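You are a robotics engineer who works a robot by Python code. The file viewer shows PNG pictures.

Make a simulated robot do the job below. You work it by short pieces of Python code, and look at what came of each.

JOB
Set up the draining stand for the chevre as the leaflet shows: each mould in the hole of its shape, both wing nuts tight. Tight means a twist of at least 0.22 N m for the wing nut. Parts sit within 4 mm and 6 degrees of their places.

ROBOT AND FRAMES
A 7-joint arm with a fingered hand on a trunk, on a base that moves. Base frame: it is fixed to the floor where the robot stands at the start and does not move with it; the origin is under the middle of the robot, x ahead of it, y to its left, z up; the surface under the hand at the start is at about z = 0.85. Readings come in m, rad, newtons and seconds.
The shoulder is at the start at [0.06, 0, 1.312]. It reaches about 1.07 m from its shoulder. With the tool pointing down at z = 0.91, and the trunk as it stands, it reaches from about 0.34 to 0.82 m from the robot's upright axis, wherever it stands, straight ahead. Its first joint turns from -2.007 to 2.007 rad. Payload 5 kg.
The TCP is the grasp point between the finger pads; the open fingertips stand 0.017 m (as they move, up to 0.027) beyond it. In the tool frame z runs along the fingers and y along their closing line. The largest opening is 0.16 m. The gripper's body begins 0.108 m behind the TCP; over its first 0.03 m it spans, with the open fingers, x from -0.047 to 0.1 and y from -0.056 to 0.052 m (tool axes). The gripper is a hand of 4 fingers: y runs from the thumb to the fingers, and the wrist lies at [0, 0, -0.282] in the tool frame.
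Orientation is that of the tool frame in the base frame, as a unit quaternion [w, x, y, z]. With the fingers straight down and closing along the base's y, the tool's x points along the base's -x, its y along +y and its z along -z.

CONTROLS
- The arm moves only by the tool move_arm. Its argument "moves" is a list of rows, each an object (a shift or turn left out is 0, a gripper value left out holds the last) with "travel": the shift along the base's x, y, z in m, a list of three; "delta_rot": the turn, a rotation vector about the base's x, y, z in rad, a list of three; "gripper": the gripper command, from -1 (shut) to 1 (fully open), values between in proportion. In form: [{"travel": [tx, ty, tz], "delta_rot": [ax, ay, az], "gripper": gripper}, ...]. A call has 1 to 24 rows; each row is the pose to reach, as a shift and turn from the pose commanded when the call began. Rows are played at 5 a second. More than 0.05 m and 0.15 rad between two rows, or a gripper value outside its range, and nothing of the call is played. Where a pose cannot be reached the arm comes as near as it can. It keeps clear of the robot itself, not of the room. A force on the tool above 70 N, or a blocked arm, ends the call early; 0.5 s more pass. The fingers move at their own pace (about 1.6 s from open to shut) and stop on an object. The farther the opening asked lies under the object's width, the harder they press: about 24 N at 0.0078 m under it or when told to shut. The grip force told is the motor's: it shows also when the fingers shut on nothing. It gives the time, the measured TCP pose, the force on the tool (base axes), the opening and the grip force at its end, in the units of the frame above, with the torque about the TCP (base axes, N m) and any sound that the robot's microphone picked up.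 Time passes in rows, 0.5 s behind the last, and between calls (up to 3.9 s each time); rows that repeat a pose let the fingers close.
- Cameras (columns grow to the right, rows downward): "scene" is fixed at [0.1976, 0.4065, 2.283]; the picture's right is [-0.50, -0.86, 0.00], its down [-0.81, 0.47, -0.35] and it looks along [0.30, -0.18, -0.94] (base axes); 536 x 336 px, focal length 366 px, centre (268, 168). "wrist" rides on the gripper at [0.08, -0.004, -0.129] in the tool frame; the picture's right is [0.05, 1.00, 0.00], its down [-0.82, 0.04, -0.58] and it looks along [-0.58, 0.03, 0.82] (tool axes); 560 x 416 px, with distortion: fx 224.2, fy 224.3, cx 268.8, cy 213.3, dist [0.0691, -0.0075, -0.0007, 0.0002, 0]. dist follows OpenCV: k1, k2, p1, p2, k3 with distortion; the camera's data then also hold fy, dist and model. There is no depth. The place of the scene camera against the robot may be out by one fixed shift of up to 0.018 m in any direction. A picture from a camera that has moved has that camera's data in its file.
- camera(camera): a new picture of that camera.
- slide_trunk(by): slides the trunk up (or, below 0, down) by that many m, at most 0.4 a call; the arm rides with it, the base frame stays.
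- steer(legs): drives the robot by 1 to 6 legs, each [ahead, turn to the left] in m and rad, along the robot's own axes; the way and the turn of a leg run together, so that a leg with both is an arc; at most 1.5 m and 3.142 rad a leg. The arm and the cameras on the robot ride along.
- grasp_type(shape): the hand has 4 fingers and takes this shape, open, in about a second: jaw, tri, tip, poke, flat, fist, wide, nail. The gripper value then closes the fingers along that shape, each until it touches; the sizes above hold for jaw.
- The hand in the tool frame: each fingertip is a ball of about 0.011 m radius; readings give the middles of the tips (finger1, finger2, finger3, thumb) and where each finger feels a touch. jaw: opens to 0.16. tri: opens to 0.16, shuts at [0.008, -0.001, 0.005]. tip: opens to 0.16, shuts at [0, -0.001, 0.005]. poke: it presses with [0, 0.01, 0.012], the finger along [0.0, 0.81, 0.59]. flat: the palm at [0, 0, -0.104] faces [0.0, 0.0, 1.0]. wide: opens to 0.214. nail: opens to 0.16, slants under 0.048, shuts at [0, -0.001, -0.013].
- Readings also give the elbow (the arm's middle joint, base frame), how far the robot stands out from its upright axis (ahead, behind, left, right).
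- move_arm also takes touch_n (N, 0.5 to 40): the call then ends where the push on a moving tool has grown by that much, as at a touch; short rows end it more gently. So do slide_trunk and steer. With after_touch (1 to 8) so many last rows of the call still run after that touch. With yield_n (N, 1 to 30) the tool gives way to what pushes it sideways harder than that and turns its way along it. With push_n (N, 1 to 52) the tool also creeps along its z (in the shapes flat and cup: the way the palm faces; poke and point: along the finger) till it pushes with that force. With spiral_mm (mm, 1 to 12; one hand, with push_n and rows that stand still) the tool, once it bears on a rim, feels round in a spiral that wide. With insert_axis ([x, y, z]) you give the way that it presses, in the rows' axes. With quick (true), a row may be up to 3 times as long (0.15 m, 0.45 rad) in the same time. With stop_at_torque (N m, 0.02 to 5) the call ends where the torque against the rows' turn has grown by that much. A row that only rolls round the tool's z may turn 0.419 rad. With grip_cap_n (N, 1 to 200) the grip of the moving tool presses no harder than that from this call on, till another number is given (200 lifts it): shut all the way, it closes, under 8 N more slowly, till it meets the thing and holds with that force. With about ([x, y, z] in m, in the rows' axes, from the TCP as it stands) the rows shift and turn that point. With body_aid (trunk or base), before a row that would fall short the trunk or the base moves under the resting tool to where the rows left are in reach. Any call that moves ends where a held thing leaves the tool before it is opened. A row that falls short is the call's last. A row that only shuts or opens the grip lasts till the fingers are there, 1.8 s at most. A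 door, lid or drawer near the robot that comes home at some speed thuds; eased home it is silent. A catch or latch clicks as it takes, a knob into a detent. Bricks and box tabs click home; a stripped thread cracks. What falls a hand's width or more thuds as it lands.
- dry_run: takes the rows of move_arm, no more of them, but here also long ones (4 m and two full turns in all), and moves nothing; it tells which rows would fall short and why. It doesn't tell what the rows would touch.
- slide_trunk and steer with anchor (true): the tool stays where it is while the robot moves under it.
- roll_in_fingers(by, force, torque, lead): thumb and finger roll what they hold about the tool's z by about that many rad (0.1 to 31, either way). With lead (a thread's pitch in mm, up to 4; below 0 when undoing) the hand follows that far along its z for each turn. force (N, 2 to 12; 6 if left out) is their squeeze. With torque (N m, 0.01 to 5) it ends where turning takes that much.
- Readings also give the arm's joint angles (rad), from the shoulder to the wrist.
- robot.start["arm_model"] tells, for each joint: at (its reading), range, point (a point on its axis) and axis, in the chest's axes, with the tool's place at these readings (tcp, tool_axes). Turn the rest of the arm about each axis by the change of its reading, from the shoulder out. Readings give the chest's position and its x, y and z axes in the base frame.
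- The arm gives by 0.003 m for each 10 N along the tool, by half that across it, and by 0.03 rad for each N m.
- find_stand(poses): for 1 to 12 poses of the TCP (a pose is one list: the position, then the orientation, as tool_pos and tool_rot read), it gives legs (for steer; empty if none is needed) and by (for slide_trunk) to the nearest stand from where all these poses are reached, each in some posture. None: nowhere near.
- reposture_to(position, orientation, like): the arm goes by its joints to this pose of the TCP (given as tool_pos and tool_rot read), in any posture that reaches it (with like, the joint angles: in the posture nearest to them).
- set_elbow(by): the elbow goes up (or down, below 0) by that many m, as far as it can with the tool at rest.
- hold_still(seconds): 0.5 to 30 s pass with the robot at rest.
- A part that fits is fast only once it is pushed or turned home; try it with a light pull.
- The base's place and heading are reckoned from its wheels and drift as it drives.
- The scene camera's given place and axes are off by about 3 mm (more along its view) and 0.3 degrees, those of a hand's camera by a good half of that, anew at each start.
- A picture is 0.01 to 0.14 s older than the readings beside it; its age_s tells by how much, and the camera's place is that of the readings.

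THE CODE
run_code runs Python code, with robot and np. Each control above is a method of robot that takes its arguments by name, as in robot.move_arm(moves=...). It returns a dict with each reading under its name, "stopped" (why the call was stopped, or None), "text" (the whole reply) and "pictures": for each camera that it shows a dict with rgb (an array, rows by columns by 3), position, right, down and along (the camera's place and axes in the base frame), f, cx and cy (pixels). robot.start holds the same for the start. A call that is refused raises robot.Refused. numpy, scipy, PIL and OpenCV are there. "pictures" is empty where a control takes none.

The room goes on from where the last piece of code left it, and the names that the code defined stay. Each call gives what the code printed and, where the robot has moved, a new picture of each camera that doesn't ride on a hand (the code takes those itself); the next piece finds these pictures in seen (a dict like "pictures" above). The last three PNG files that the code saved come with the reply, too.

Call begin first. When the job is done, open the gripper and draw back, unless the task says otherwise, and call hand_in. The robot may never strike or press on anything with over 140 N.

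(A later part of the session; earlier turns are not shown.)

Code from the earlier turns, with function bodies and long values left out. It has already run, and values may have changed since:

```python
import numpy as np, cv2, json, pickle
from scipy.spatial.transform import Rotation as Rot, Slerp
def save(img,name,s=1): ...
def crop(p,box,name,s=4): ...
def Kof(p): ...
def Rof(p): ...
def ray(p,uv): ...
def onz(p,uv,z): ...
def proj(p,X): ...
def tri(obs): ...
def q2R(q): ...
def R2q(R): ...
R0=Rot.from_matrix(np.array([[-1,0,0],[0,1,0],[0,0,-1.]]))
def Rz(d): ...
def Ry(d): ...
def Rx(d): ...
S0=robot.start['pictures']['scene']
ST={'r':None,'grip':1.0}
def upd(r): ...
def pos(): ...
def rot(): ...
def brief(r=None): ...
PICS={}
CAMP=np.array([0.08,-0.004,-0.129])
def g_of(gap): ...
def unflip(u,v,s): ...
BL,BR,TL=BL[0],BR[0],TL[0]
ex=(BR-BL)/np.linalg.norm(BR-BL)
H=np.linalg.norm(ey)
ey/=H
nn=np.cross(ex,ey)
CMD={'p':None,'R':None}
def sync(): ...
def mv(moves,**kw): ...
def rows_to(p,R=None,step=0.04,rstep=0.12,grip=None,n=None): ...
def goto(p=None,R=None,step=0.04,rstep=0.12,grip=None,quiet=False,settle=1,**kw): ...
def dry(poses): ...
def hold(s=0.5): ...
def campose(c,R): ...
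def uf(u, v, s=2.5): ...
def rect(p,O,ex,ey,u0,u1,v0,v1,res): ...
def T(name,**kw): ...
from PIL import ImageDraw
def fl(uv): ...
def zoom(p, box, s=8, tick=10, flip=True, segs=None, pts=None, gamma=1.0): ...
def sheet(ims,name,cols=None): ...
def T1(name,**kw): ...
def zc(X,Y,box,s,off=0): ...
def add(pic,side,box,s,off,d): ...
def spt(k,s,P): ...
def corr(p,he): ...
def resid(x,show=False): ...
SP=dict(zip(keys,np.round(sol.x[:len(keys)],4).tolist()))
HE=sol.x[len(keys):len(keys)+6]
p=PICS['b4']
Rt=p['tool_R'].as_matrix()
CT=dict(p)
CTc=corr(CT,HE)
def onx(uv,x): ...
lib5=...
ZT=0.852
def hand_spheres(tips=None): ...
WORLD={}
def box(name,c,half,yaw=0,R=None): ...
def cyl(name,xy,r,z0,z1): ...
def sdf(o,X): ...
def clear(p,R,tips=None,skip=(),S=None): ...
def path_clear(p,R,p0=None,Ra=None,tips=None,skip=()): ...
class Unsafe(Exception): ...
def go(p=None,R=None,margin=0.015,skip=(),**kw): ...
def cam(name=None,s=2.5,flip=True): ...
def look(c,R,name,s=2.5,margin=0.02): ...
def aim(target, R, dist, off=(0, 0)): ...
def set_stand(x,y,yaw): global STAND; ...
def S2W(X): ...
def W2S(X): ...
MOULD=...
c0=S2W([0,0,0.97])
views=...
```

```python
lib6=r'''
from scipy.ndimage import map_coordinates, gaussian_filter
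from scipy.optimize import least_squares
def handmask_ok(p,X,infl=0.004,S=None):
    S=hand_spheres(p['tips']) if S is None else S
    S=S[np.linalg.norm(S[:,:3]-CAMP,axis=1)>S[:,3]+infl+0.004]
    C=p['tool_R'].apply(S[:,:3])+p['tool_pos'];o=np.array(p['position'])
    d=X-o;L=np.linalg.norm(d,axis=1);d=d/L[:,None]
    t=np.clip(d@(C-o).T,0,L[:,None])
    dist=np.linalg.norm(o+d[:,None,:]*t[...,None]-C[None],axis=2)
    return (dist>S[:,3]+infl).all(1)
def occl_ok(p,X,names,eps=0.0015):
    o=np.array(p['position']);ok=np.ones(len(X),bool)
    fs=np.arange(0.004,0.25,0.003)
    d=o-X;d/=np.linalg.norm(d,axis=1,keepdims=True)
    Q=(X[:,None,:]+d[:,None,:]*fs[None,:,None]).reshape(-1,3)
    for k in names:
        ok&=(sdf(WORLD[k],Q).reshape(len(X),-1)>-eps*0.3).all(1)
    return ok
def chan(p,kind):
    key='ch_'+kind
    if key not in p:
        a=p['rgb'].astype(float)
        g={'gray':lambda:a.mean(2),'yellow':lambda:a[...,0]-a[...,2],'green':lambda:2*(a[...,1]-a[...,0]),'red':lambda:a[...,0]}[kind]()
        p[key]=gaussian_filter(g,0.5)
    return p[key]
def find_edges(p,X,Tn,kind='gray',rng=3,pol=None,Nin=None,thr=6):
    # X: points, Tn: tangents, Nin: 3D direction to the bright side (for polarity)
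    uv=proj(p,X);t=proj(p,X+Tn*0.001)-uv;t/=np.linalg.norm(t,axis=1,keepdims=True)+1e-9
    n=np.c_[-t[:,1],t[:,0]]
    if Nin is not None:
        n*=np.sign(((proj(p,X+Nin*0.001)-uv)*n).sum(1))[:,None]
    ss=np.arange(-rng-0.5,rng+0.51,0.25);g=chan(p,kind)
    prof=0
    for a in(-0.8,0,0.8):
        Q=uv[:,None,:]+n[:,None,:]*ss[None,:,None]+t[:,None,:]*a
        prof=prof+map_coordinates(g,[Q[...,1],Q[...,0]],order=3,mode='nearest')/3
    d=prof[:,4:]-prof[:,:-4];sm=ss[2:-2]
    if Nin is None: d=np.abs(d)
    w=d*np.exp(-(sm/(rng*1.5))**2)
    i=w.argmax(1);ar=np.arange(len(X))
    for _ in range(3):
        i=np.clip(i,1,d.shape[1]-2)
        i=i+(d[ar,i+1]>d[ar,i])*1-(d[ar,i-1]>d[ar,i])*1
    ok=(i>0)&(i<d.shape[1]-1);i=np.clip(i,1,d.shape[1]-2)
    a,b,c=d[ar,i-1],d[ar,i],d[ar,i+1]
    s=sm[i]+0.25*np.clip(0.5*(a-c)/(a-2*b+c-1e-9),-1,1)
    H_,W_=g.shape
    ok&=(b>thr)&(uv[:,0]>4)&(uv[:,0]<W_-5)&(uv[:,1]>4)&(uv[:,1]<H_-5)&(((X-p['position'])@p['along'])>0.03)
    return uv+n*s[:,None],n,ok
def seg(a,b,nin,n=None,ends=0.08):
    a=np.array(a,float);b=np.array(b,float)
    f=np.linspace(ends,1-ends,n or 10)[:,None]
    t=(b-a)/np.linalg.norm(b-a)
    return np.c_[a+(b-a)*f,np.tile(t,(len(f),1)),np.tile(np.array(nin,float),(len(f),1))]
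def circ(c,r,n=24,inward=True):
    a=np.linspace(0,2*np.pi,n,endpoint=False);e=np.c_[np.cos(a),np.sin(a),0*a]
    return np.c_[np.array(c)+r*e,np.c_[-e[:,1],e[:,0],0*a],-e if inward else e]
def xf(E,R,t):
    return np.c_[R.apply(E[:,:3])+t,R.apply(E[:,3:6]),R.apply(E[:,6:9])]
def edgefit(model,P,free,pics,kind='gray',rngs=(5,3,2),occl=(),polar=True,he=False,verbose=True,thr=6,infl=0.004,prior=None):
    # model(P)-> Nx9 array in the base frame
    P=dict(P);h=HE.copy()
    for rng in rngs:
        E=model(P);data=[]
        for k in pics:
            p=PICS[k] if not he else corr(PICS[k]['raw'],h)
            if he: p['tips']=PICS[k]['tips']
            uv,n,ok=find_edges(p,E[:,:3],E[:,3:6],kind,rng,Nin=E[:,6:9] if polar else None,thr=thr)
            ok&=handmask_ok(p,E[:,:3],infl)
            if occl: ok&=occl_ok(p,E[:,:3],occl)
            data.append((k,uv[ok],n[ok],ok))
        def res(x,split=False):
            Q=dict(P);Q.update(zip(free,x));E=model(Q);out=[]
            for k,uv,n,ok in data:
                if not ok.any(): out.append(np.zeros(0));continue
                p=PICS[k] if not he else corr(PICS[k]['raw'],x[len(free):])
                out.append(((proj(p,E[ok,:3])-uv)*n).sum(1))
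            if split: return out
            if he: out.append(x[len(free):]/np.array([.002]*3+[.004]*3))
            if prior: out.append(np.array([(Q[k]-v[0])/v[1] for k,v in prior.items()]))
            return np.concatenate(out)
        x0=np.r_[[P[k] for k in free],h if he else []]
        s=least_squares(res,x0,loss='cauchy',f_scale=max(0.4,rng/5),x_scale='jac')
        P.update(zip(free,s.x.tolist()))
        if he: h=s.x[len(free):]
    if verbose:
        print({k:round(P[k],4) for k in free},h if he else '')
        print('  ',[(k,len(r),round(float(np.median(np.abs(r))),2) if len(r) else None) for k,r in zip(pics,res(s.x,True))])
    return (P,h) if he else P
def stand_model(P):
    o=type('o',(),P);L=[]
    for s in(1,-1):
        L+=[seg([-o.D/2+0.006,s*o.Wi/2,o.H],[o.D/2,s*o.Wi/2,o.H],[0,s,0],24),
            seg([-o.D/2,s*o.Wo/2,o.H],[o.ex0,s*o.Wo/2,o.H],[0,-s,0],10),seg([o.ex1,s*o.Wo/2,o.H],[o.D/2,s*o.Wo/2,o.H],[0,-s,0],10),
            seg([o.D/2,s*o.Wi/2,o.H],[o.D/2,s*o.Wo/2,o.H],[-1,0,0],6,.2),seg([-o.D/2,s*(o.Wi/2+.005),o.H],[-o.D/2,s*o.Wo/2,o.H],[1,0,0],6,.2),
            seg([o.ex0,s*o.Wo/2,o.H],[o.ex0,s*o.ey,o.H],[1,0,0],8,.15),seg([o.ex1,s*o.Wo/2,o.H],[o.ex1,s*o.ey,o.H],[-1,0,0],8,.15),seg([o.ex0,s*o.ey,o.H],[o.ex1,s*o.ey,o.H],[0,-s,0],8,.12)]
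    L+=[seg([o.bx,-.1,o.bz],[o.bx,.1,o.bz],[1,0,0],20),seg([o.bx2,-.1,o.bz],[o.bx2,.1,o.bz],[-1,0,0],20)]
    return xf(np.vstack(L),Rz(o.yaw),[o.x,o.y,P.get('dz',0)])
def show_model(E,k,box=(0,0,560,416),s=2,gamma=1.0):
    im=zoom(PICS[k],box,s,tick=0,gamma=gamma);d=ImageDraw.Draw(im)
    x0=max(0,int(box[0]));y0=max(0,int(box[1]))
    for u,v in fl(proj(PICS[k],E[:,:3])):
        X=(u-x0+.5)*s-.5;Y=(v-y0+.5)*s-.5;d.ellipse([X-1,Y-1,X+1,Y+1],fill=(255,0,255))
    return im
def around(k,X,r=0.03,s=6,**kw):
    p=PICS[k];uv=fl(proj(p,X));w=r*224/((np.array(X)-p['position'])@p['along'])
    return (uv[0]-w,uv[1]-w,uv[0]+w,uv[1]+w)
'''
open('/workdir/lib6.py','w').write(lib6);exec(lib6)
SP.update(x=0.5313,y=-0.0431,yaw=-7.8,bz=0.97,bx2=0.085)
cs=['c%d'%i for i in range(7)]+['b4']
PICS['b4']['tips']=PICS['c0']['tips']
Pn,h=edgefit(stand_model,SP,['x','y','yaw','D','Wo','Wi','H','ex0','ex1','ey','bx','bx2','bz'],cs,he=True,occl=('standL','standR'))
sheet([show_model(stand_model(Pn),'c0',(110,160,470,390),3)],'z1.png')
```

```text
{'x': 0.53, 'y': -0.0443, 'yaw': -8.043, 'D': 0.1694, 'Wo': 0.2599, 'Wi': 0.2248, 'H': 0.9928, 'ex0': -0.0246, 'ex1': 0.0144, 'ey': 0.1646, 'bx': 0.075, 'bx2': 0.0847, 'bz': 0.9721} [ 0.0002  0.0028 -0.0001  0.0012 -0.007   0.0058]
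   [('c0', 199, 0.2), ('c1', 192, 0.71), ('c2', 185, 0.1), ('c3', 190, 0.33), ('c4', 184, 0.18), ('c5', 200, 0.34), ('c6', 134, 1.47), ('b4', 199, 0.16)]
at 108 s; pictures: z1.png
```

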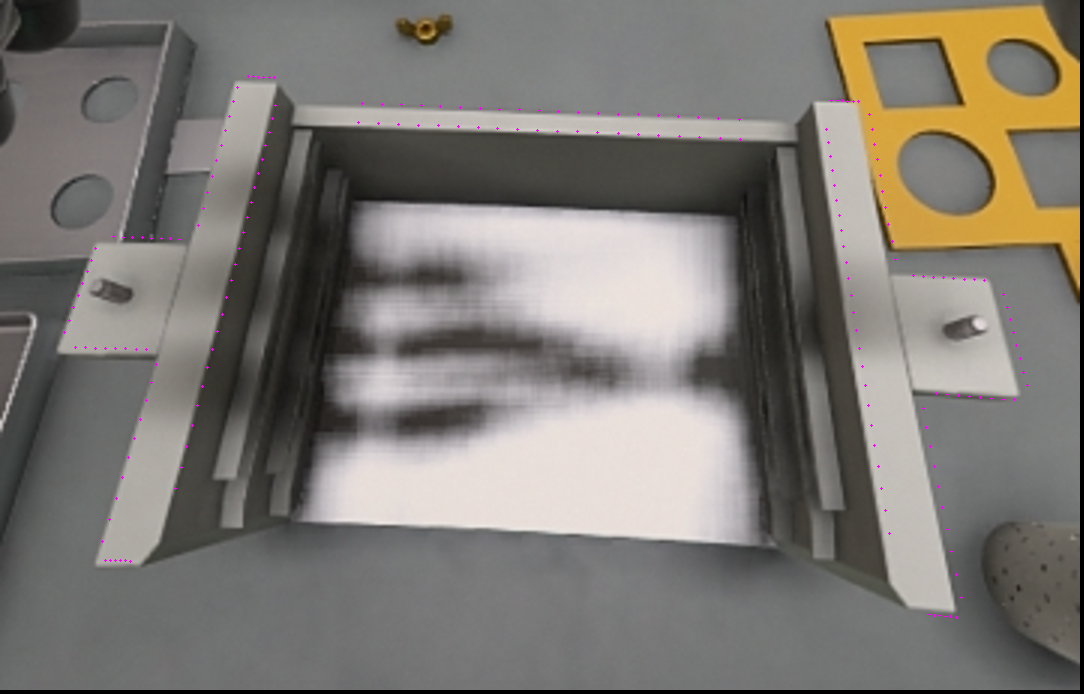

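```python
r=robot.camera(camera='wrist');print({k:v for k,v in r.items() if k!='pictures'})
for k in cs:
    p=PICS[k]['raw'];Rt=p['tool_R'].as_matrix()
    print(k,Rt.T@(p['position']-p['tool_pos']),Rt.T@p['along'],Rt.T@p['right'])
def campose_fit(k,model,P,h,kind='gray',occl=()):
    raw=PICS[k]['raw'];d=np.zeros(6);E=model(P)
    for rng in(5,3,2):
        p=corr(corr(raw,h),d);p['tips']=PICS[k]['tips']
        uv,n,ok=find_edges(p,E[:,:3],E[:,3:6],kind,rng,Nin=E[:,6:9]);ok&=handmask_ok(p,E[:,:3])
        if occl: ok&=occl_ok(p,E[:,:3],occl)
        s=least_squares(lambda d:((proj(corr(corr(raw,h),d),E[ok,:3])-uv[ok])*n[ok]).sum(1),d,loss='cauchy',f_scale=0.4,x_scale='jac');d=s.x
    p0=corr(raw,h);p1=corr(p0,d)
    Rd=Rot.from_matrix(Rof(p1)@Rof(p0).T)
    tcp=raw['tool_pos'];dt=p1['position']+Rd.apply(tcp-p0['position'])-tcp
    print(k,'dTCP mm',np.round(dt*1000,1),'drot mrad',np.round(Rd.as_rotvec()*1000,1),'res',np.round(np.median(np.abs(s.fun)),2))
    return p1
TRUEC={k:campose_fit(k,stand_model,Pn,h,occl=('standL','standR')) for k in cs}
for i in range(3):
    hold(0.5);print(ST['r']['tool_pos'],ST['r']['tool_rot'],CMD['p'])
```

```text
{'stopped': None, 'text': 'taken', 'taken': ''}
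c0 [ 0.0804 -0.0051 -0.127 ] [-0.5758  0.03    0.8169] [ 0.0505  0.9987 -0.001 ]
c1 [ 0.0797 -0.0049 -0.1287] [-0.5762  0.0309  0.8167] [ 0.0526  0.9987 -0.0007]
c2 [ 0.08   -0.0039 -0.1288] [-0.5781  0.0297  0.8154] [0.0519 0.9987 0.0005]
c3 [ 0.0806 -0.0048 -0.1279] [-0.5763  0.0306  0.8166] [ 0.0522  0.9986 -0.0006]
c4 [ 0.0818 -0.0027 -0.1252] [-0.5751  0.0304  0.8176] [ 0.0505  0.9988 -0.0016]
c5 [ 0.0813 -0.0069 -0.1268] [-0.58    0.0318  0.814 ] [ 0.0526  0.9986 -0.0016]
c6 [ 0.079  -0.0063 -0.1294] [-0.5752  0.0284  0.8176] [0.0528 0.9987 0.0026]
b4 [ 0.0801 -0.0049 -0.1277] [-0.5771  0.032   0.8159] [ 0.0523  0.9987 -0.0023]
c0 dTCP mm [-0.4 -1.3  0.7] drot mrad [ 4.5 -0.5  1. ] res 0.08
c1 dTCP mm [-0.7 -1.6  0.2] drot mrad [ 1.7 -3.8 -0.2] res 0.07
c2 dTCP mm [-0.5  0.2 -0.4] drot mrad [-0.4 -4.1 -0.3] res 0.1
c3 dTCP mm [ 0.3 -1.4 -0.6] drot mrad [ 5.9  3.7 -0.5] res 0.05
c4 dTCP mm [ 0.8 -0.3  0.8] drot mrad [ 4.2  4.7 -0.1] res 0.08
c5 dTCP mm [ 0.6 -0.1  0.1] drot mrad [2.7 2.8 3. ] res 0.09
c6 dTCP mm [-2.9  0.6 -0.2] drot mrad [ 7.2 -1.  -1.2] res 0.1
b4 dTCP mm [ 0.1 -1.1 -0.4] drot mrad [ 2.  -1.5  3.3] res 0.14
[0.5328, -0.0464, 1.0715] [-0.216, 0.07, 0.974, 0.018] [ 0.5338 -0.0463  1.0705]
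[0.5328, -0.0465, 1.0714] [-0.216, 0.07, 0.974, 0.018] [ 0.5338 -0.0463  1.0705]
[0.5328, -0.0465, 1.0715] [-0.216, 0.07, 0.974, 0.018] [ 0.5338 -0.0463  1.0705]
at 110 s; pictures: scene
```

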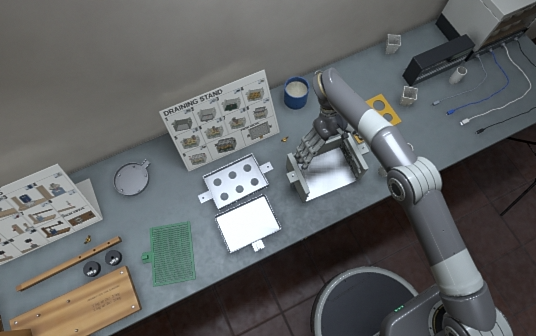

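```python
cmdposes={}
for i,(yw,tl,d,off) in enumerate(views):
    R=Rz(yw)*Ry(tl)*R0; cmdposes['c%d'%i]=(campose(aim(c0,R,d,off),R),R)
R=Rz(-4)*Ry(-15)*R0;cmdposes['b4']=(campose([0.24,-0.03,1.12],R),R)
Rct=Rot.from_matrix(np.array([[0.0515,0.9987,-0.0003],[-0.8149,0.0416,-0.578],[-0.5772,0.0303,0.816]]).T)
def fit_he(src,tilt=True):
    def res(x):
        out=[]
        for k in cs:
            raw=PICS[k]['raw']
            if src=='cam': pc,Rc=raw['position'],Rot.from_matrix(Rof(raw))
            else:
                tp,tR=(raw['tool_pos'],raw['tool_R']) if src=='tool' else cmdposes[k]
                pc,Rc=tp+tR.apply(CAMP),tR*Rct
            pc=pc+Rc.apply(x[:3]);Rc=Rc*Rot.from_rotvec(x[3:6])
            G=Rot.from_rotvec(x[9:12]*[tilt,tilt,1]);t=TRUEC[k]
            pt=G.apply(t['position']-c0)+c0+x[6:9];Rt=G*Rot.from_matrix(Rof(t))
            dR=Rt*Rc.inv()
            e=pt+dR.apply(c0-pc)-c0
            out+=list(e*1000)+list(dR.as_rotvec()*1000*0.4)
        return np.r_[out,x[:3]/0.004,x[3:6]/0.008]
    s=least_squares(res,np.zeros(12),x_scale=1e-3)
    print(src,np.round(s.x*1000,1));r=s.fun[:-6].reshape(-1,6);r[:,3:]/=0.4;print(np.round(r,1),np.round(r.std(0),2));return s.x
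for src in('cam','tool','cmd'): fit_he(src)
```

```text
cam [-1.5  1.1  2.3 -0.4 -0.5  2.3  0.4  0.1 -2.7 -1.  -1.4  5.4]
[[ 0.3 -0.4  0.8 -0.7  0.2  0.4]
 [ 0.4 -1.2  0.3 -1.1 -0.8 -0.8]
 [ 0.5 -0.1 -0.4  0.5 -0.7 -0.5]
 [ 0.2 -0.3 -0.6  0.4  0.9 -1. ]
 [ 0.5  0.8  0.8  0.9 -1.3 -0.3]
 [-0.2  0.6 -0.2 -0.3  3.1  1.2]
 [-1.5  1.5 -0.3  0.7 -0.1 -0.4]
 [-0.3 -0.9 -0.5 -0.4 -1.3  1.4]] [0.64 0.84 0.52 0.67 1.39 0.84]
tool [-1.1  0.1  3.   0.1 -0.9  4.7  0.7  1.9 -2.6 -0.1 -1.6  2.5]
[[-0.2 -0.2  0.  -0.   1.2 -1.2]
 [ 0.2 -0.7  1.2  0.1 -0.4 -0.4]
 [ 0.1  0.6  0.6 -0.1  0.5 -0.4]
 [ 0.8  0.3 -0.3  0.6  0.8 -0.9]
 [-0.7  0.  -1.3 -0.2 -0.9 -2. ]
 [-0.1 -0.4 -0.5 -0.3 -1.   1.6]
 [-0.3 -0.1  0.6 -0.5  1.8  1.7]
 [ 0.2  0.4 -0.3  0.4 -2.   1.5]] [0.43 0.41 0.73 0.35 1.2  1.34]
cmd [-1.8 -0.4  4.3  0.1  1.7 -2.   0.8  2.1 -4.5 -1.7 -3.1 10.6]
[[-0.1 -0.4 -0.1 -1.   1.8  0.8]
 [-0.3 -0.2  0.1 -0.9  2.   1. ]
 [ 0.8 -0.2 -0.1 -0.9 -2.4  0.6]
 [ 0.4  0.5 -0.3  1.1  2.1 -1.2]
 [ 0.1  0.6 -0.7  0.8 -2.6  0.6]
 [ 0.3 -0.6 -0.1 -0.4 -0.8  0. ]
 [-0.9  0.6  1.1  1.4  0.4 -2.2]
 [-0.2 -0.3 -0.  -0.1 -0.7  0.3]] [0.47 0.45 0.48 0.91 1.78 1.04]
at 110 s; pictures: none, as the robot has not moved
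```

```python
lib7=r'''
def mkcam(raw,h,d=None):
    # camera pose = blend of tool reading (2/3) and the camera's own data (1/3), then the mounting correction
    if '_b' not in raw:
        Rc=raw['tool_R']*Rct;pc=raw['tool_pos']+raw['tool_R'].apply(CAMP)
        Rr=Rot.from_matrix(Rof(raw))
        raw['_b']=(pc+(np.array(raw['position'])-pc)*0.3,Rot.from_rotvec((Rr*Rc.inv()).as_rotvec()*0.5)*Rc)
    pc,Rc=raw['_b']
    pc=pc+Rc.apply(h[:3]);Rc=Rc*Rot.from_rotvec(h[3:])
    if d is not None:
        G=Rot.from_rotvec(d[3:]);pc=G.apply(pc-raw['tool_pos'])+raw['tool_pos']+d[:3];Rc=G*Rc
    q=dict(raw);q['position']=pc;q['right'],q['down'],q['along']=Rc.as_matrix().T;q['raw']=raw
    return q
def cam(name=None,s=2.5,flip=True):
    r=robot.camera(camera='wrist'); raw=r['pictures']['wrist']
    raw['tool_pos']=pos(); raw['tool_R']=rot(); raw['tips']=ST['r']['fingertips']
    p=mkcam(raw,HE)
    if name:
        PICS[name]=p
        if s: save(p['rgb'][::-1,::-1] if flip else p['rgb'],name+'.png',s)
    return p
'''
open('/workdir/lib7.py','w').write(lib7);exec(lib7)
for k in PICS: PICS[k]['raw'].setdefault('tips',PICS[k].get('tips',PICS['c0']['tips']))
G=dict(a3=0,a4=0,a5=0,a6=0,b1=1,b2=1,**{k:2 for k in cs});names=list(G)
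shape=['D','Wo','Wi','H','ex0','ex1','ey','bx','bx2','bz']
x=np.r_[[Pn[k] for k in shape],[-.0011,0.0004,0.002,0,-.001,.004],[.5209,-.0427,-3.92,.5251,-.0448,-4.07,.530,-.0443,-8.04],np.zeros(6*len(names))]
x[3]=0.991;x[9]=0.9705
def unpack(x):
    P=dict(Pn);P.update(zip(shape,x[:10]));return P,x[10:16],x[16:25].reshape(3,3),x[25:].reshape(-1,6)
for rng in(4,2.5,1.5):
    P,h,ps,ds=unpack(x);data=[]
    for i,k in enumerate(names):
        Q=dict(P,x=ps[G[k]][0],y=ps[G[k]][1],yaw=ps[G[k]][2]);set_stand(*ps[G[k]]);E=stand_model(Q);p=mkcam(PICS[k]['raw'],h,ds[i])
        uv,n,ok=find_edges(p,E[:,:3],E[:,3:6],'gray',rng,Nin=E[:,6:9]);ok&=handmask_ok(p,E[:,:3]);ok&=occl_ok(p,E[:,:3],('standL','standR'))
        data.append((uv[ok],n[ok],ok))
    def res(x):
        P,h,ps,ds=unpack(x);out=[];Es=[stand_model(dict(P,x=g[0],y=g[1],yaw=g[2])) for g in ps]
        for i,k in enumerate(names):
            uv,n,ok=data[i];r=((proj(mkcam(PICS[k]['raw'],h,ds[i]),Es[G[k]][ok,:3])-uv)*n).sum(1)/0.4
            out.append(np.sign(r)*np.sqrt(np.log1p(r*r)))
        return np.r_[np.concatenate(out),(ds/np.array([.0005]*3+[.0012]*3)).ravel(),h/np.array([.002]*3+[.004]*3)]
    s=least_squares(res,x,x_scale='jac',max_nfev=12);x=s.x
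P,h,ps,ds=unpack(x);cov=np.linalg.inv(s.jac.T@s.jac)
print({k:round(P[k],4) for k in shape});print(h*1000,np.sqrt(np.diag(cov))[10:16]*1000);print(ps);print(np.round(ds*1000,1))
```

```text
{'D': np.float64(0.1697), 'Wo': np.float64(0.26), 'Wi': np.float64(0.2248), 'H': np.float64(0.9911), 'ex0': np.float64(-0.0248), 'ex1': np.float64(0.0144), 'ey': np.float64(0.1647), 'bx': np.float64(0.0752), 'bx2': np.float64(0.0849), 'bz': np.float64(0.9702)}
[-1.4063  0.9892  2.0159  0.8959  0.1824  1.8578] [0.3076 0.435  0.8847 0.5414 0.7726 0.9439]
[[ 0.5218 -0.0437 -4.1372]
 [ 0.5232 -0.0453 -4.3185]
 [ 0.5305 -0.0429 -7.7028]]
[[-0.  -0.4  0.2  0.1  0.4 -0.8]
 [ 0.1 -0.2 -0.2 -0.1 -0.6 -0.3]
 [-0.1  0.  -0.4 -0.9 -0.3  0.8]
 [ 0.   0.5 -0.3 -0.6  0.7  0.8]
 [ 0.1 -0.  -0.3  1.2  0.2 -0. ]
 [-0.1  0.  -0.4 -0.6  0.2  0. ]
 [-0.  -0.1  0.4 -0.2 -0.1 -0.2]
 [ 0.2 -0.8  1.  -0.7 -0.6 -0.4]
 [ 0.3  0.4  0.4  0.3 -0.2 -0.3]
 [ 0.6  0.3 -0.2  0.2 -0.3 -0.7]
 [-0.3  0.3 -0.4  0.3  0.  -0.8]
 [-0.  -0.2 -0.2 -0.2  0.7  1.1]
 [-0.8  0.5  0.5  0.   0.4  0.7]
 [ 0.  -0.3 -0.1  0.2 -0.3  0.3]]
at 110 s; pictures: none, as the robot has not moved
```

```python
HE=h.copy()
SP.update({k:float(P[k]) for k in shape});SP.update(x=0.5305,y=-0.0429,yaw=-7.70,sy=0.1475)
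for k in list(PICS): PICS[k]=mkcam(PICS[k]['raw'],HE)
set_stand(SP['x'],SP['y'],SP['yaw'])
go([0.48,-0.04,1.11],Rz(-8)*R0,quiet=True)
go([0.45,0.30,1.10],Rz(-8)*R0,quiet=True)
R=Rz(-8)*Ry(15)*R0
look(aim([0.49,0.32,0.87],R,0.26,(0,-0.06)),R,'t1')
R=Rz(-8)*R0
look(aim([0.41,0.33,0.87],R,0.21,(0,-0.04)),R,'t2')
R=Rz(-60)*Ry(-10)*R0
look(aim([0.41,0.33,0.87],R,0.22,(0,-0.04)),R,'t3')
```

```text
at 120 s; pictures: scene, t1.png, t2.png, t3.png
```

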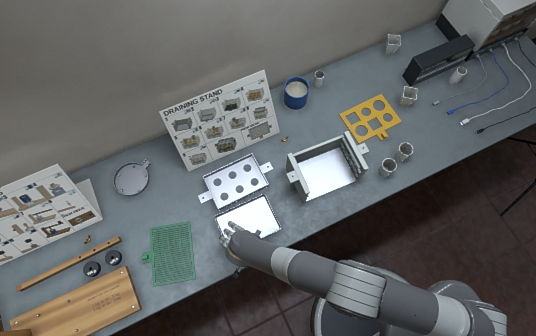

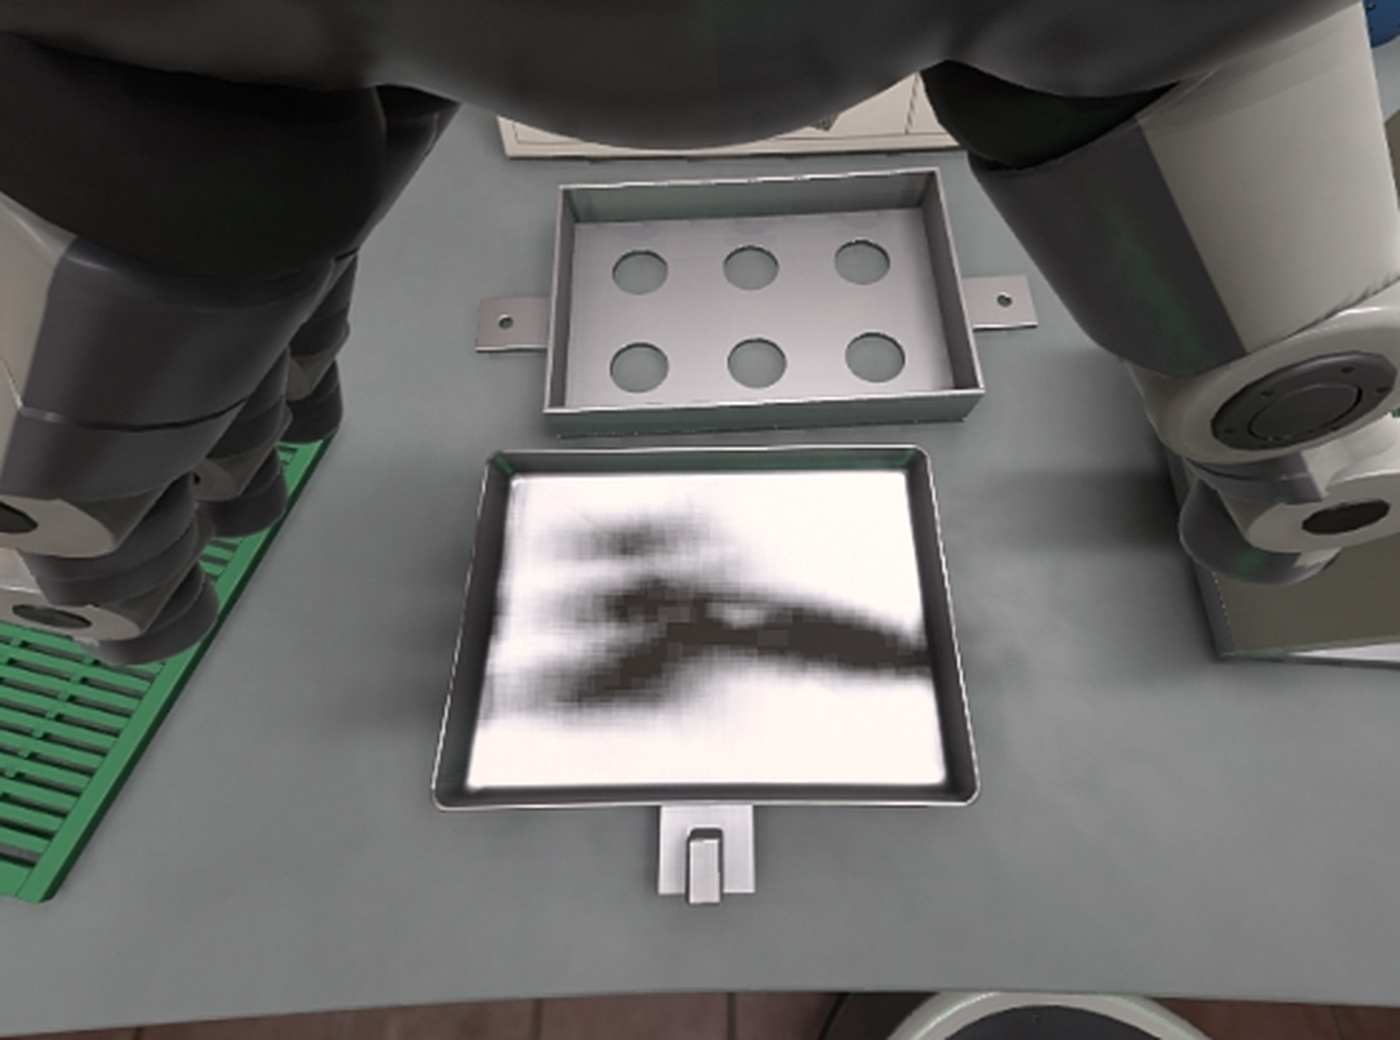

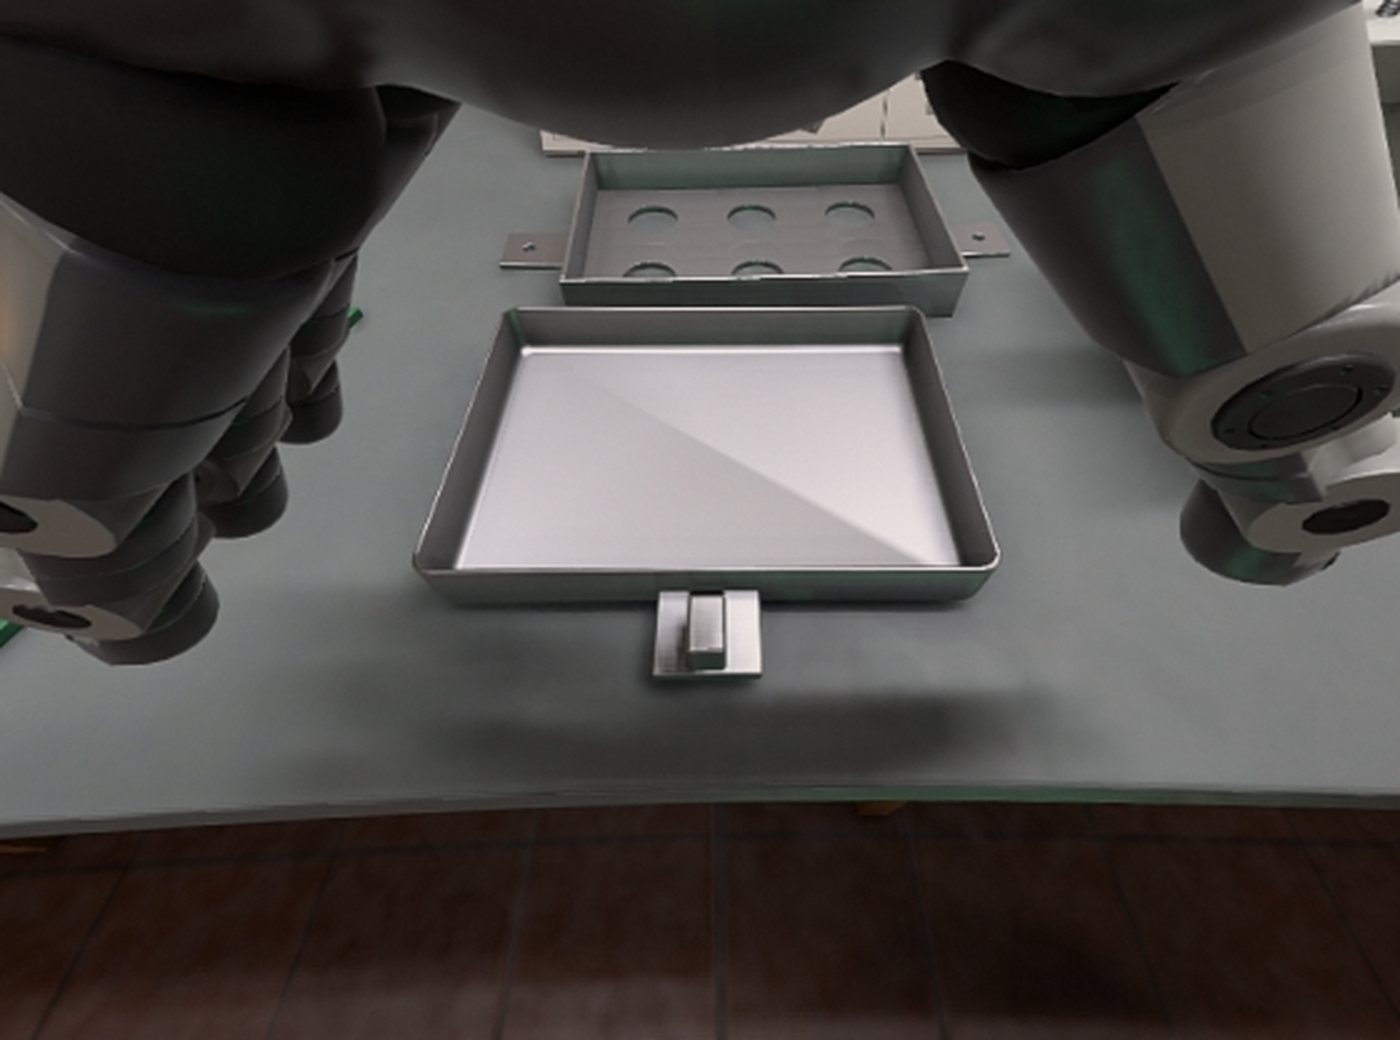

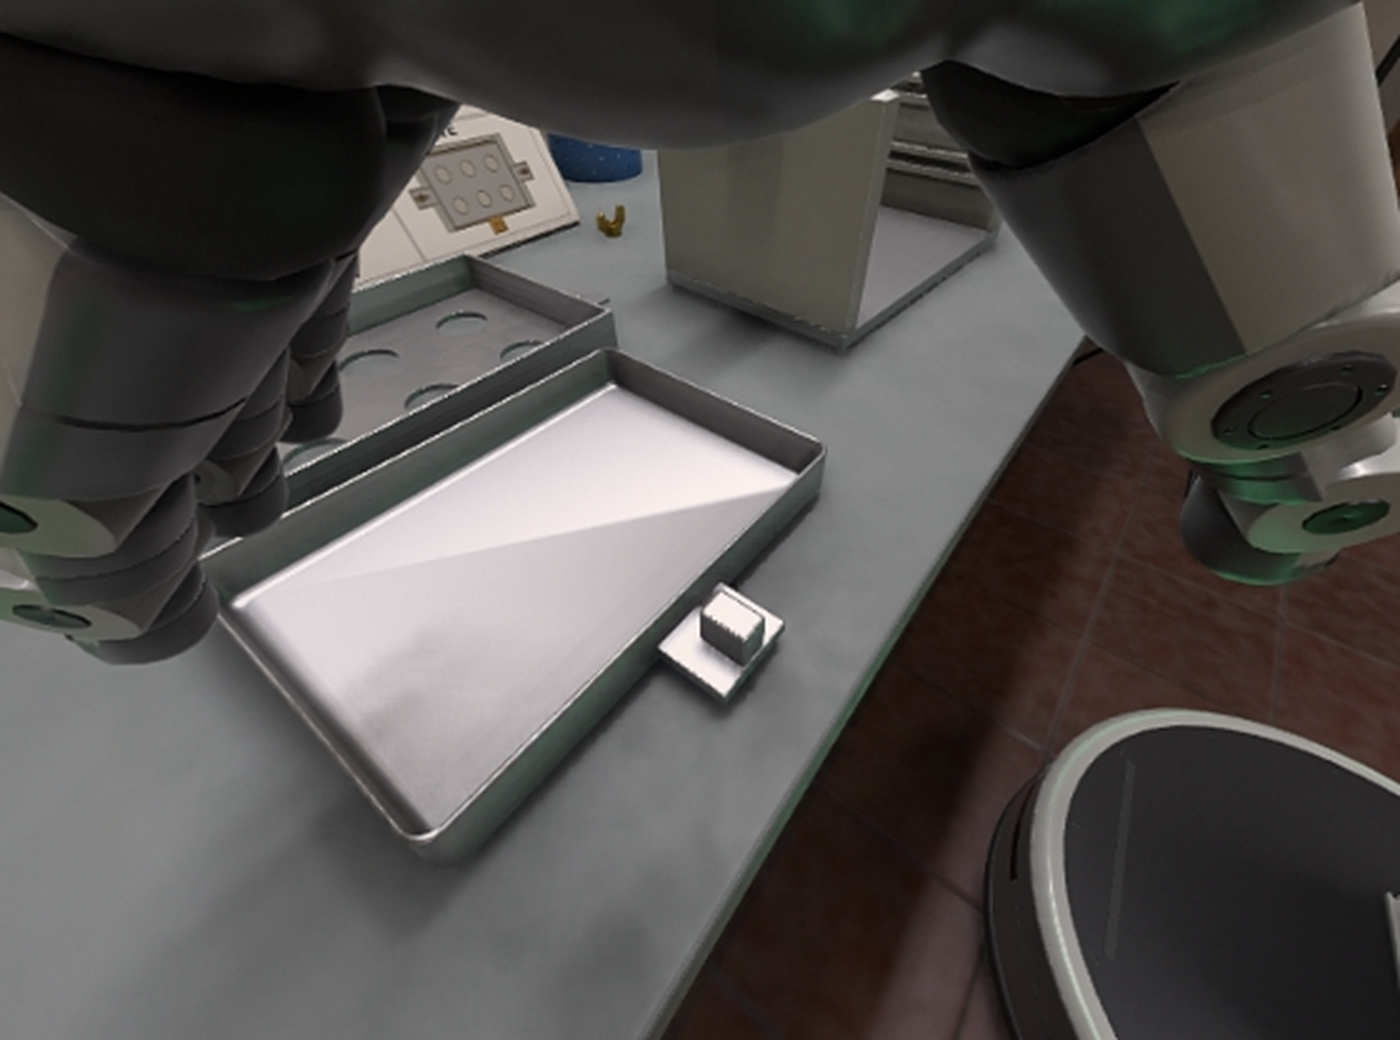

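```python
a=T('tabFL',t1=(658,894),t2=(653,676),t3=(725,698))
b=T('tabFR',t1=(755,893),t2=(762,676),t3=(785,625))
T('tabBL',t2=(659,591),t3=(659,648))
T('blkTFL',t1=(689,903),t2=(691,652),t3=(745,642))
T('blkTFR',t1=(720,903),t2=(725,652),t3=(764,619))
T('blkTBL',t1=(690,839),t2=(691,595),t3=(701,611))
T('blkTBR',t1=(720,839),t2=(723,595),t3=(719,590))
T('blkBFL',t2=(692,669),t3=(742,667))
T('rimFL',t1=(435,806),t2=(414,567),t3=(421,840))
T('rimFR',t1=(979,802),t2=(998,564),t3=(826,447))
T('rimBL',t1=(492,453),t2=(507,309),t3=(201,557))
T('rimBR',t1=(926,448),t2=(921,308),t3=(609,348))
sheet([zoom(PICS[k],around(k,[0.408,0.333,0.868],0.032),8) for k in('t1','t2','t3')],'z1.png')
```

```text
tabFL [0.3926 0.3558 0.8593] [[-0.2, -0.1], [0.0, 0.6], [-0.3, -0.5]]
tabFR [0.3891 0.3165 0.8585] [[-0.3, -0.1], [0.2, 0.5], [-0.2, -0.3]]
tabBL [0.425  0.3529 0.8605] [[0.0, -0.1], [0.0, 0.0]]
blkTFL [0.3932 0.3415 0.877 ] [[-0.4, 0.2], [0.7, 0.3], [-0.5, -0.1]]
blkTFR [0.3921 0.3299 0.8774] [[-0.4, 0.1], [0.5, 0.5], [-0.4, -0.3]]
blkTBL [0.4135 0.34   0.8783] [[-0.1, 0.1], [0.2, 0.1], [-0.2, -0.0]]
blkTBR [0.4126 0.3286 0.8785] [[0.1, 0.3], [0.2, 0.4], [-0.6, -0.2]]
blkBFL [0.394  0.3415 0.8584] [[-0.0, 0.5], [-0.3, -0.4]]
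rimFL [0.4353 0.4399 0.8781] [[0.3, 0.1], [-0.2, 0.5], [-0.8, -0.4]]
rimFR [0.4167 0.2259 0.877 ] [[0.4, 0.3], [-0.1, 0.0], [-0.3, 0.0]]
rimBL [0.5851 0.4239 0.8814] [[-1.1, -1.3], [-0.8, 1.5], [2.6, -1.6]]
rimBR [0.571  0.2103 0.8756] [[-0.7, 0.0], [0.7, 0.0], [-0.1, -0.1]]
at 120 s; pictures: z1.png
```

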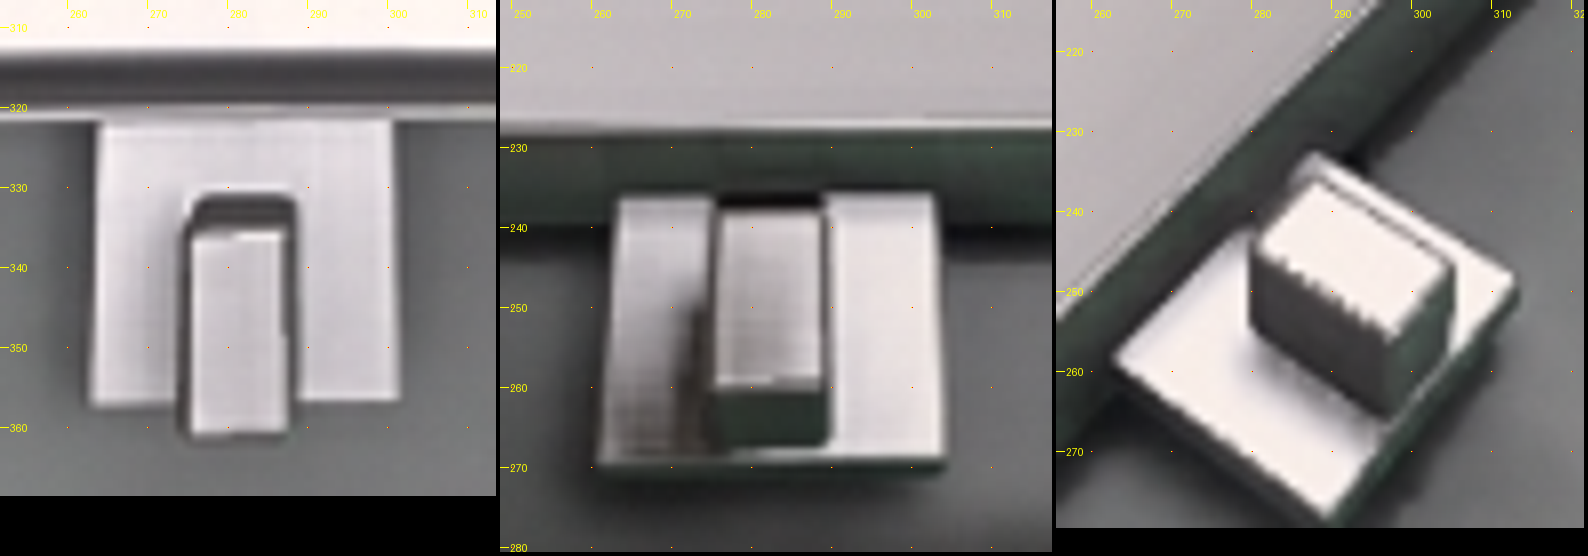

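```python
ZT=0.853
def shape(s,gap=None):
    upd(robot.grasp_type(shape=s))
    if gap is not None: setgap(gap)
def setgap(gap,**kw):
    r=mv([{'gripper':g_of(gap)}]*2,**kw); return r
def tipmid():
    t=np.array(ST['r']['fingertips']);return (t[1]+t[3])/2
def W(pt): return rot().apply(np.array(pt,float))+pos()
trayyaw=-4.9;blk=np.array([0.4029,0.335,0.878])
box('tray',[0.501,0.326,0.865],[0.076,0.109,0.012],trayyaw)
Rg=Rz(trayyaw)*R0
go([0.40,0.335,0.99],Rg,quiet=True)
shape('tip',0.026)
print(ST['r']['fingertips'],tipmid())
tgt=blk+Rz(trayyaw).apply([0.001,0.001,0])
go([tgt[0],tgt[1],0.905],Rg,margin=0.005)
hold();p=cam('t4',0)
sheet([zoom(p,(200,160,370,290),7,tick=0,pts=[W(ST['r']['fingertips'][1]),W(ST['r']['fingertips'][3]),blk])],'z1.png')
```

```text
[[0.0296, 0.1252, -0.0153], [-0.0004, 0.0226, 0.0062], [-0.0309, 0.1259, -0.0159], [0.0, -0.0262, 0.0038]] [-0.0002 -0.0018  0.005 ]
t 127.2 pos [0.4035, 0.3344, 0.9053] zyx [-5.  -0.   0.1] F [-0.9, 0.1, 0.5] M [0.0, -0.01, 0.0] gap 0.0261 gf 0.1 stop None {}
at 128 s; pictures: scene, z1.png
```

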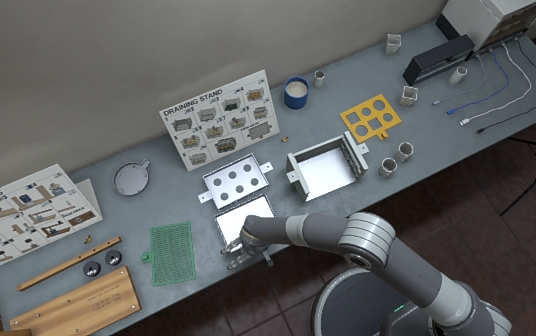

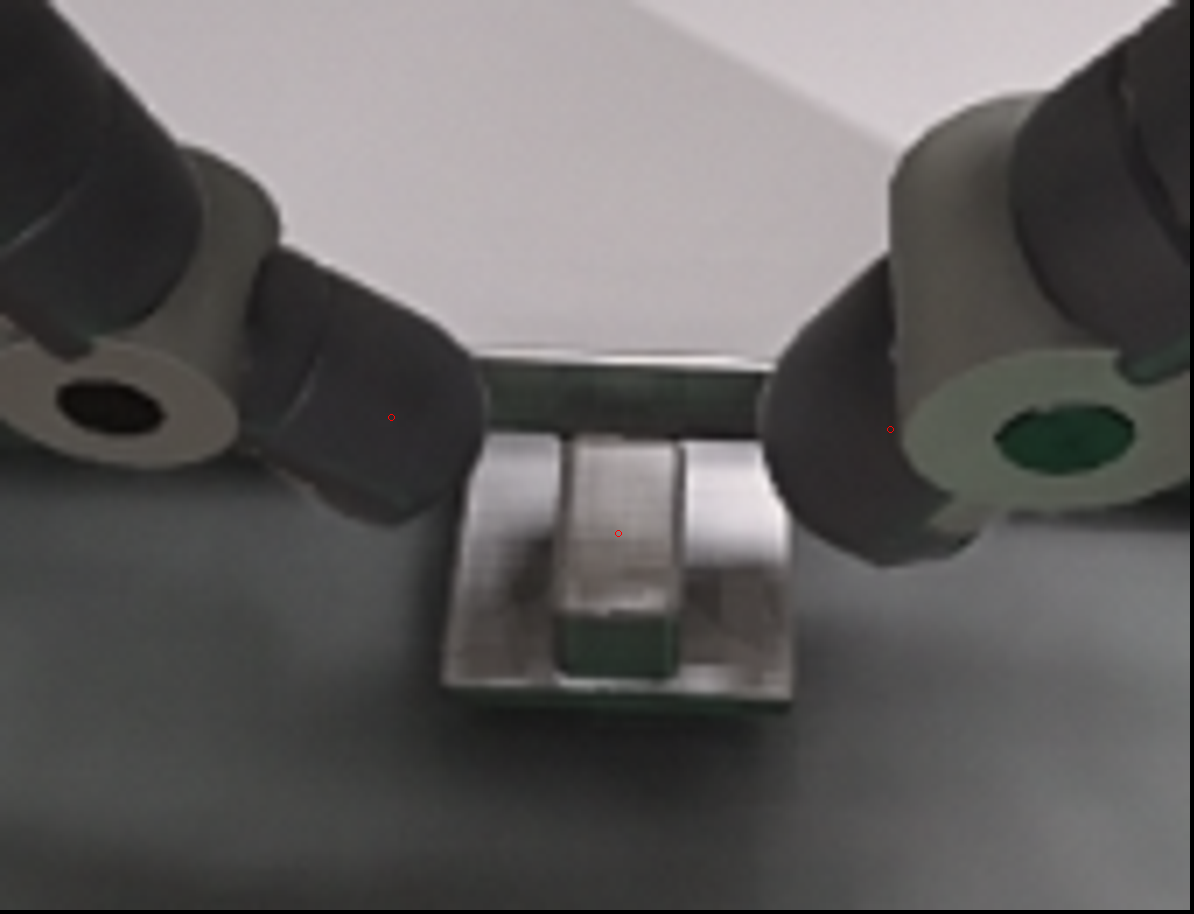

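```python
r=goto([tgt[0],tgt[1],0.868],Rg,step=0.004,touch_n=2.5);print(r['text'])
```

```text
t 130.1 pos [0.4042, 0.3367, 0.8765] zyx [-5.  -0.   0.1] F [-0.4, -0.4, 0.4] M [-0.02, 0.0, -0.01] gap 0.0262 gf 0.1 stop stopped in row 10: the force on the tool changed by as much as was asked; the commanded pose now lies on the row's line, as far along as the tool got {'touch': [None, [0.0007, 0.0184, 0.0146], None, [0.0005, -0.021, 0.0148]]}
   err [-0.0002 -0.0008 -0.0085] 0.003
t: 130.1
tool_pos: [0.4042, 0.3367, 0.8765]
tool_rot: [0.0, 0.044, 0.999, 0.001]
force: [-0.4, -0.4, 0.4]
moment: [-0.02, 0.0, -0.01]
finger_gap: 0.0262
grasp_force: 0.1
shape: tip
fingertips: [[0.0296, 0.1252, -0.0153], [-0.0004, 0.0226, 0.0062], [-0.03, 0.1251, -0.015], [0.0, -0.0262, 0.0038]]
touch: [-, [0.0007, 0.0184, 0.0146], -, [0.0005, -0.021, 0.0148]]
joint angles: [-0.468, 1.068, 0.173, 1.504, -0.449, 0.686, -0.883]
elbow: [0.2164, 0.164, 1.4649]
joints allow a turn about the tool's z of: [5.061, -2.443]
trunk travel left (down, up): [-0.921, 0.069]
robot x, y, heading: [-0.1615, 0.0005, 0.004]
stands out: [0.627, 0.302, 0.48, 0.345]
chest position: [-0.1596, 0.0003, 1.3122]
chest axes: [[1.0, -0.0017, 0.0], [0.0017, 1.0, -0.0001], [0.0, 0.0001, 1.0]]
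stopped in row 10: the force on the tool changed by as much as was asked; the commanded pose now lies on the row's line, as far along as the tool got
at 130 s; pictures: scene
```

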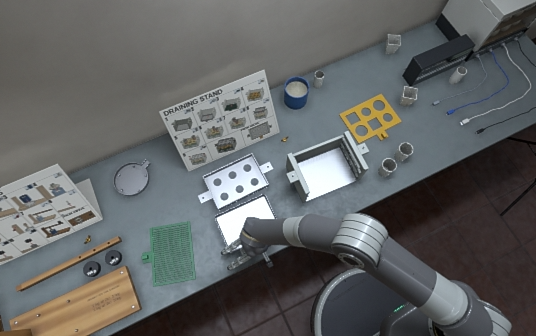

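```python
goto(CMD['p']+[0,0,0.002],quiet=True)
r=mv([{'gripper':-1}]*4);brief();print(r['fingertips'])
f0=hold(1.0);brief()
p=cam('t5',0)
goto(CMD['p']+[0,0,0.012],step=0.003)
hold(1.0);brief();print(ST['r']['fingertips'])
p=cam('t6',0)
save(np.hstack([PICS['t5']['rgb'][::-1,::-1],PICS['t6']['rgb'][::-1,::-1]]),'z1.png',1.5)
```

```text
t 132.2 pos [0.4042, 0.3387, 0.8804] zyx [-4.9 -0.   0.3] F [-0.8, 1.7, 1.0] M [0.27, -0.08, 0.01] gap 0.0138 gf 24.2 stop None {'touch': [None, [-0.0003, 0.018, 0.0192], [-0.0303, 0.1074, 0.002], [0.0003, -0.0194, 0.0149]]}
[[0.0301, 0.1083, -0.0031], [-0.0002, 0.0185, 0.0073], [-0.0303, 0.113, -0.0055], [-0.0006, -0.0199, 0.0043]]
t 133.2 pos [0.4042, 0.3387, 0.8804] zyx [-4.9 -0.   0.5] F [1.1, 1.9, 1.1] M [0.24, -0.06, 0.07] gap 0.0138 gf 24.1 stop None {'touch': [None, [-0.0001, 0.0182, 0.0193], [-0.0301, 0.1071, 0.0022], [-0.0006, -0.0183, 0.0166]]}
t 134.7 pos [0.4045, 0.3358, 0.8889] zyx [-5.   0.1  0.3] F [0.2, -0.4, -2.3] M [0.23, 0.0, 0.0] gap 0.0135 gf 23.8 stop None {'touch': [None, [0.0001, 0.0174, 0.0194], [-0.0305, 0.1067, 0.0039], [0.0004, -0.0201, 0.0154]]}
t 135.7 pos [0.4048, 0.3359, 0.8891] zyx [-5.   0.1  0.5] F [-0.3, -0.6, -3.0] M [0.22, 0.01, -0.02] gap 0.0134 gf 23.7 stop None {'touch': [None, [-0.0002, 0.0177, 0.0191], [-0.03, 0.1065, 0.0053], [-0.0011, -0.0198, 0.0153]]}
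[[0.0299, 0.0973, 0.004], [-0.0002, 0.0185, 0.0073], [-0.03, 0.11, -0.0035], [-0.0006, -0.0199, 0.0043]]
at 136 s; pictures: scene, z1.png
```

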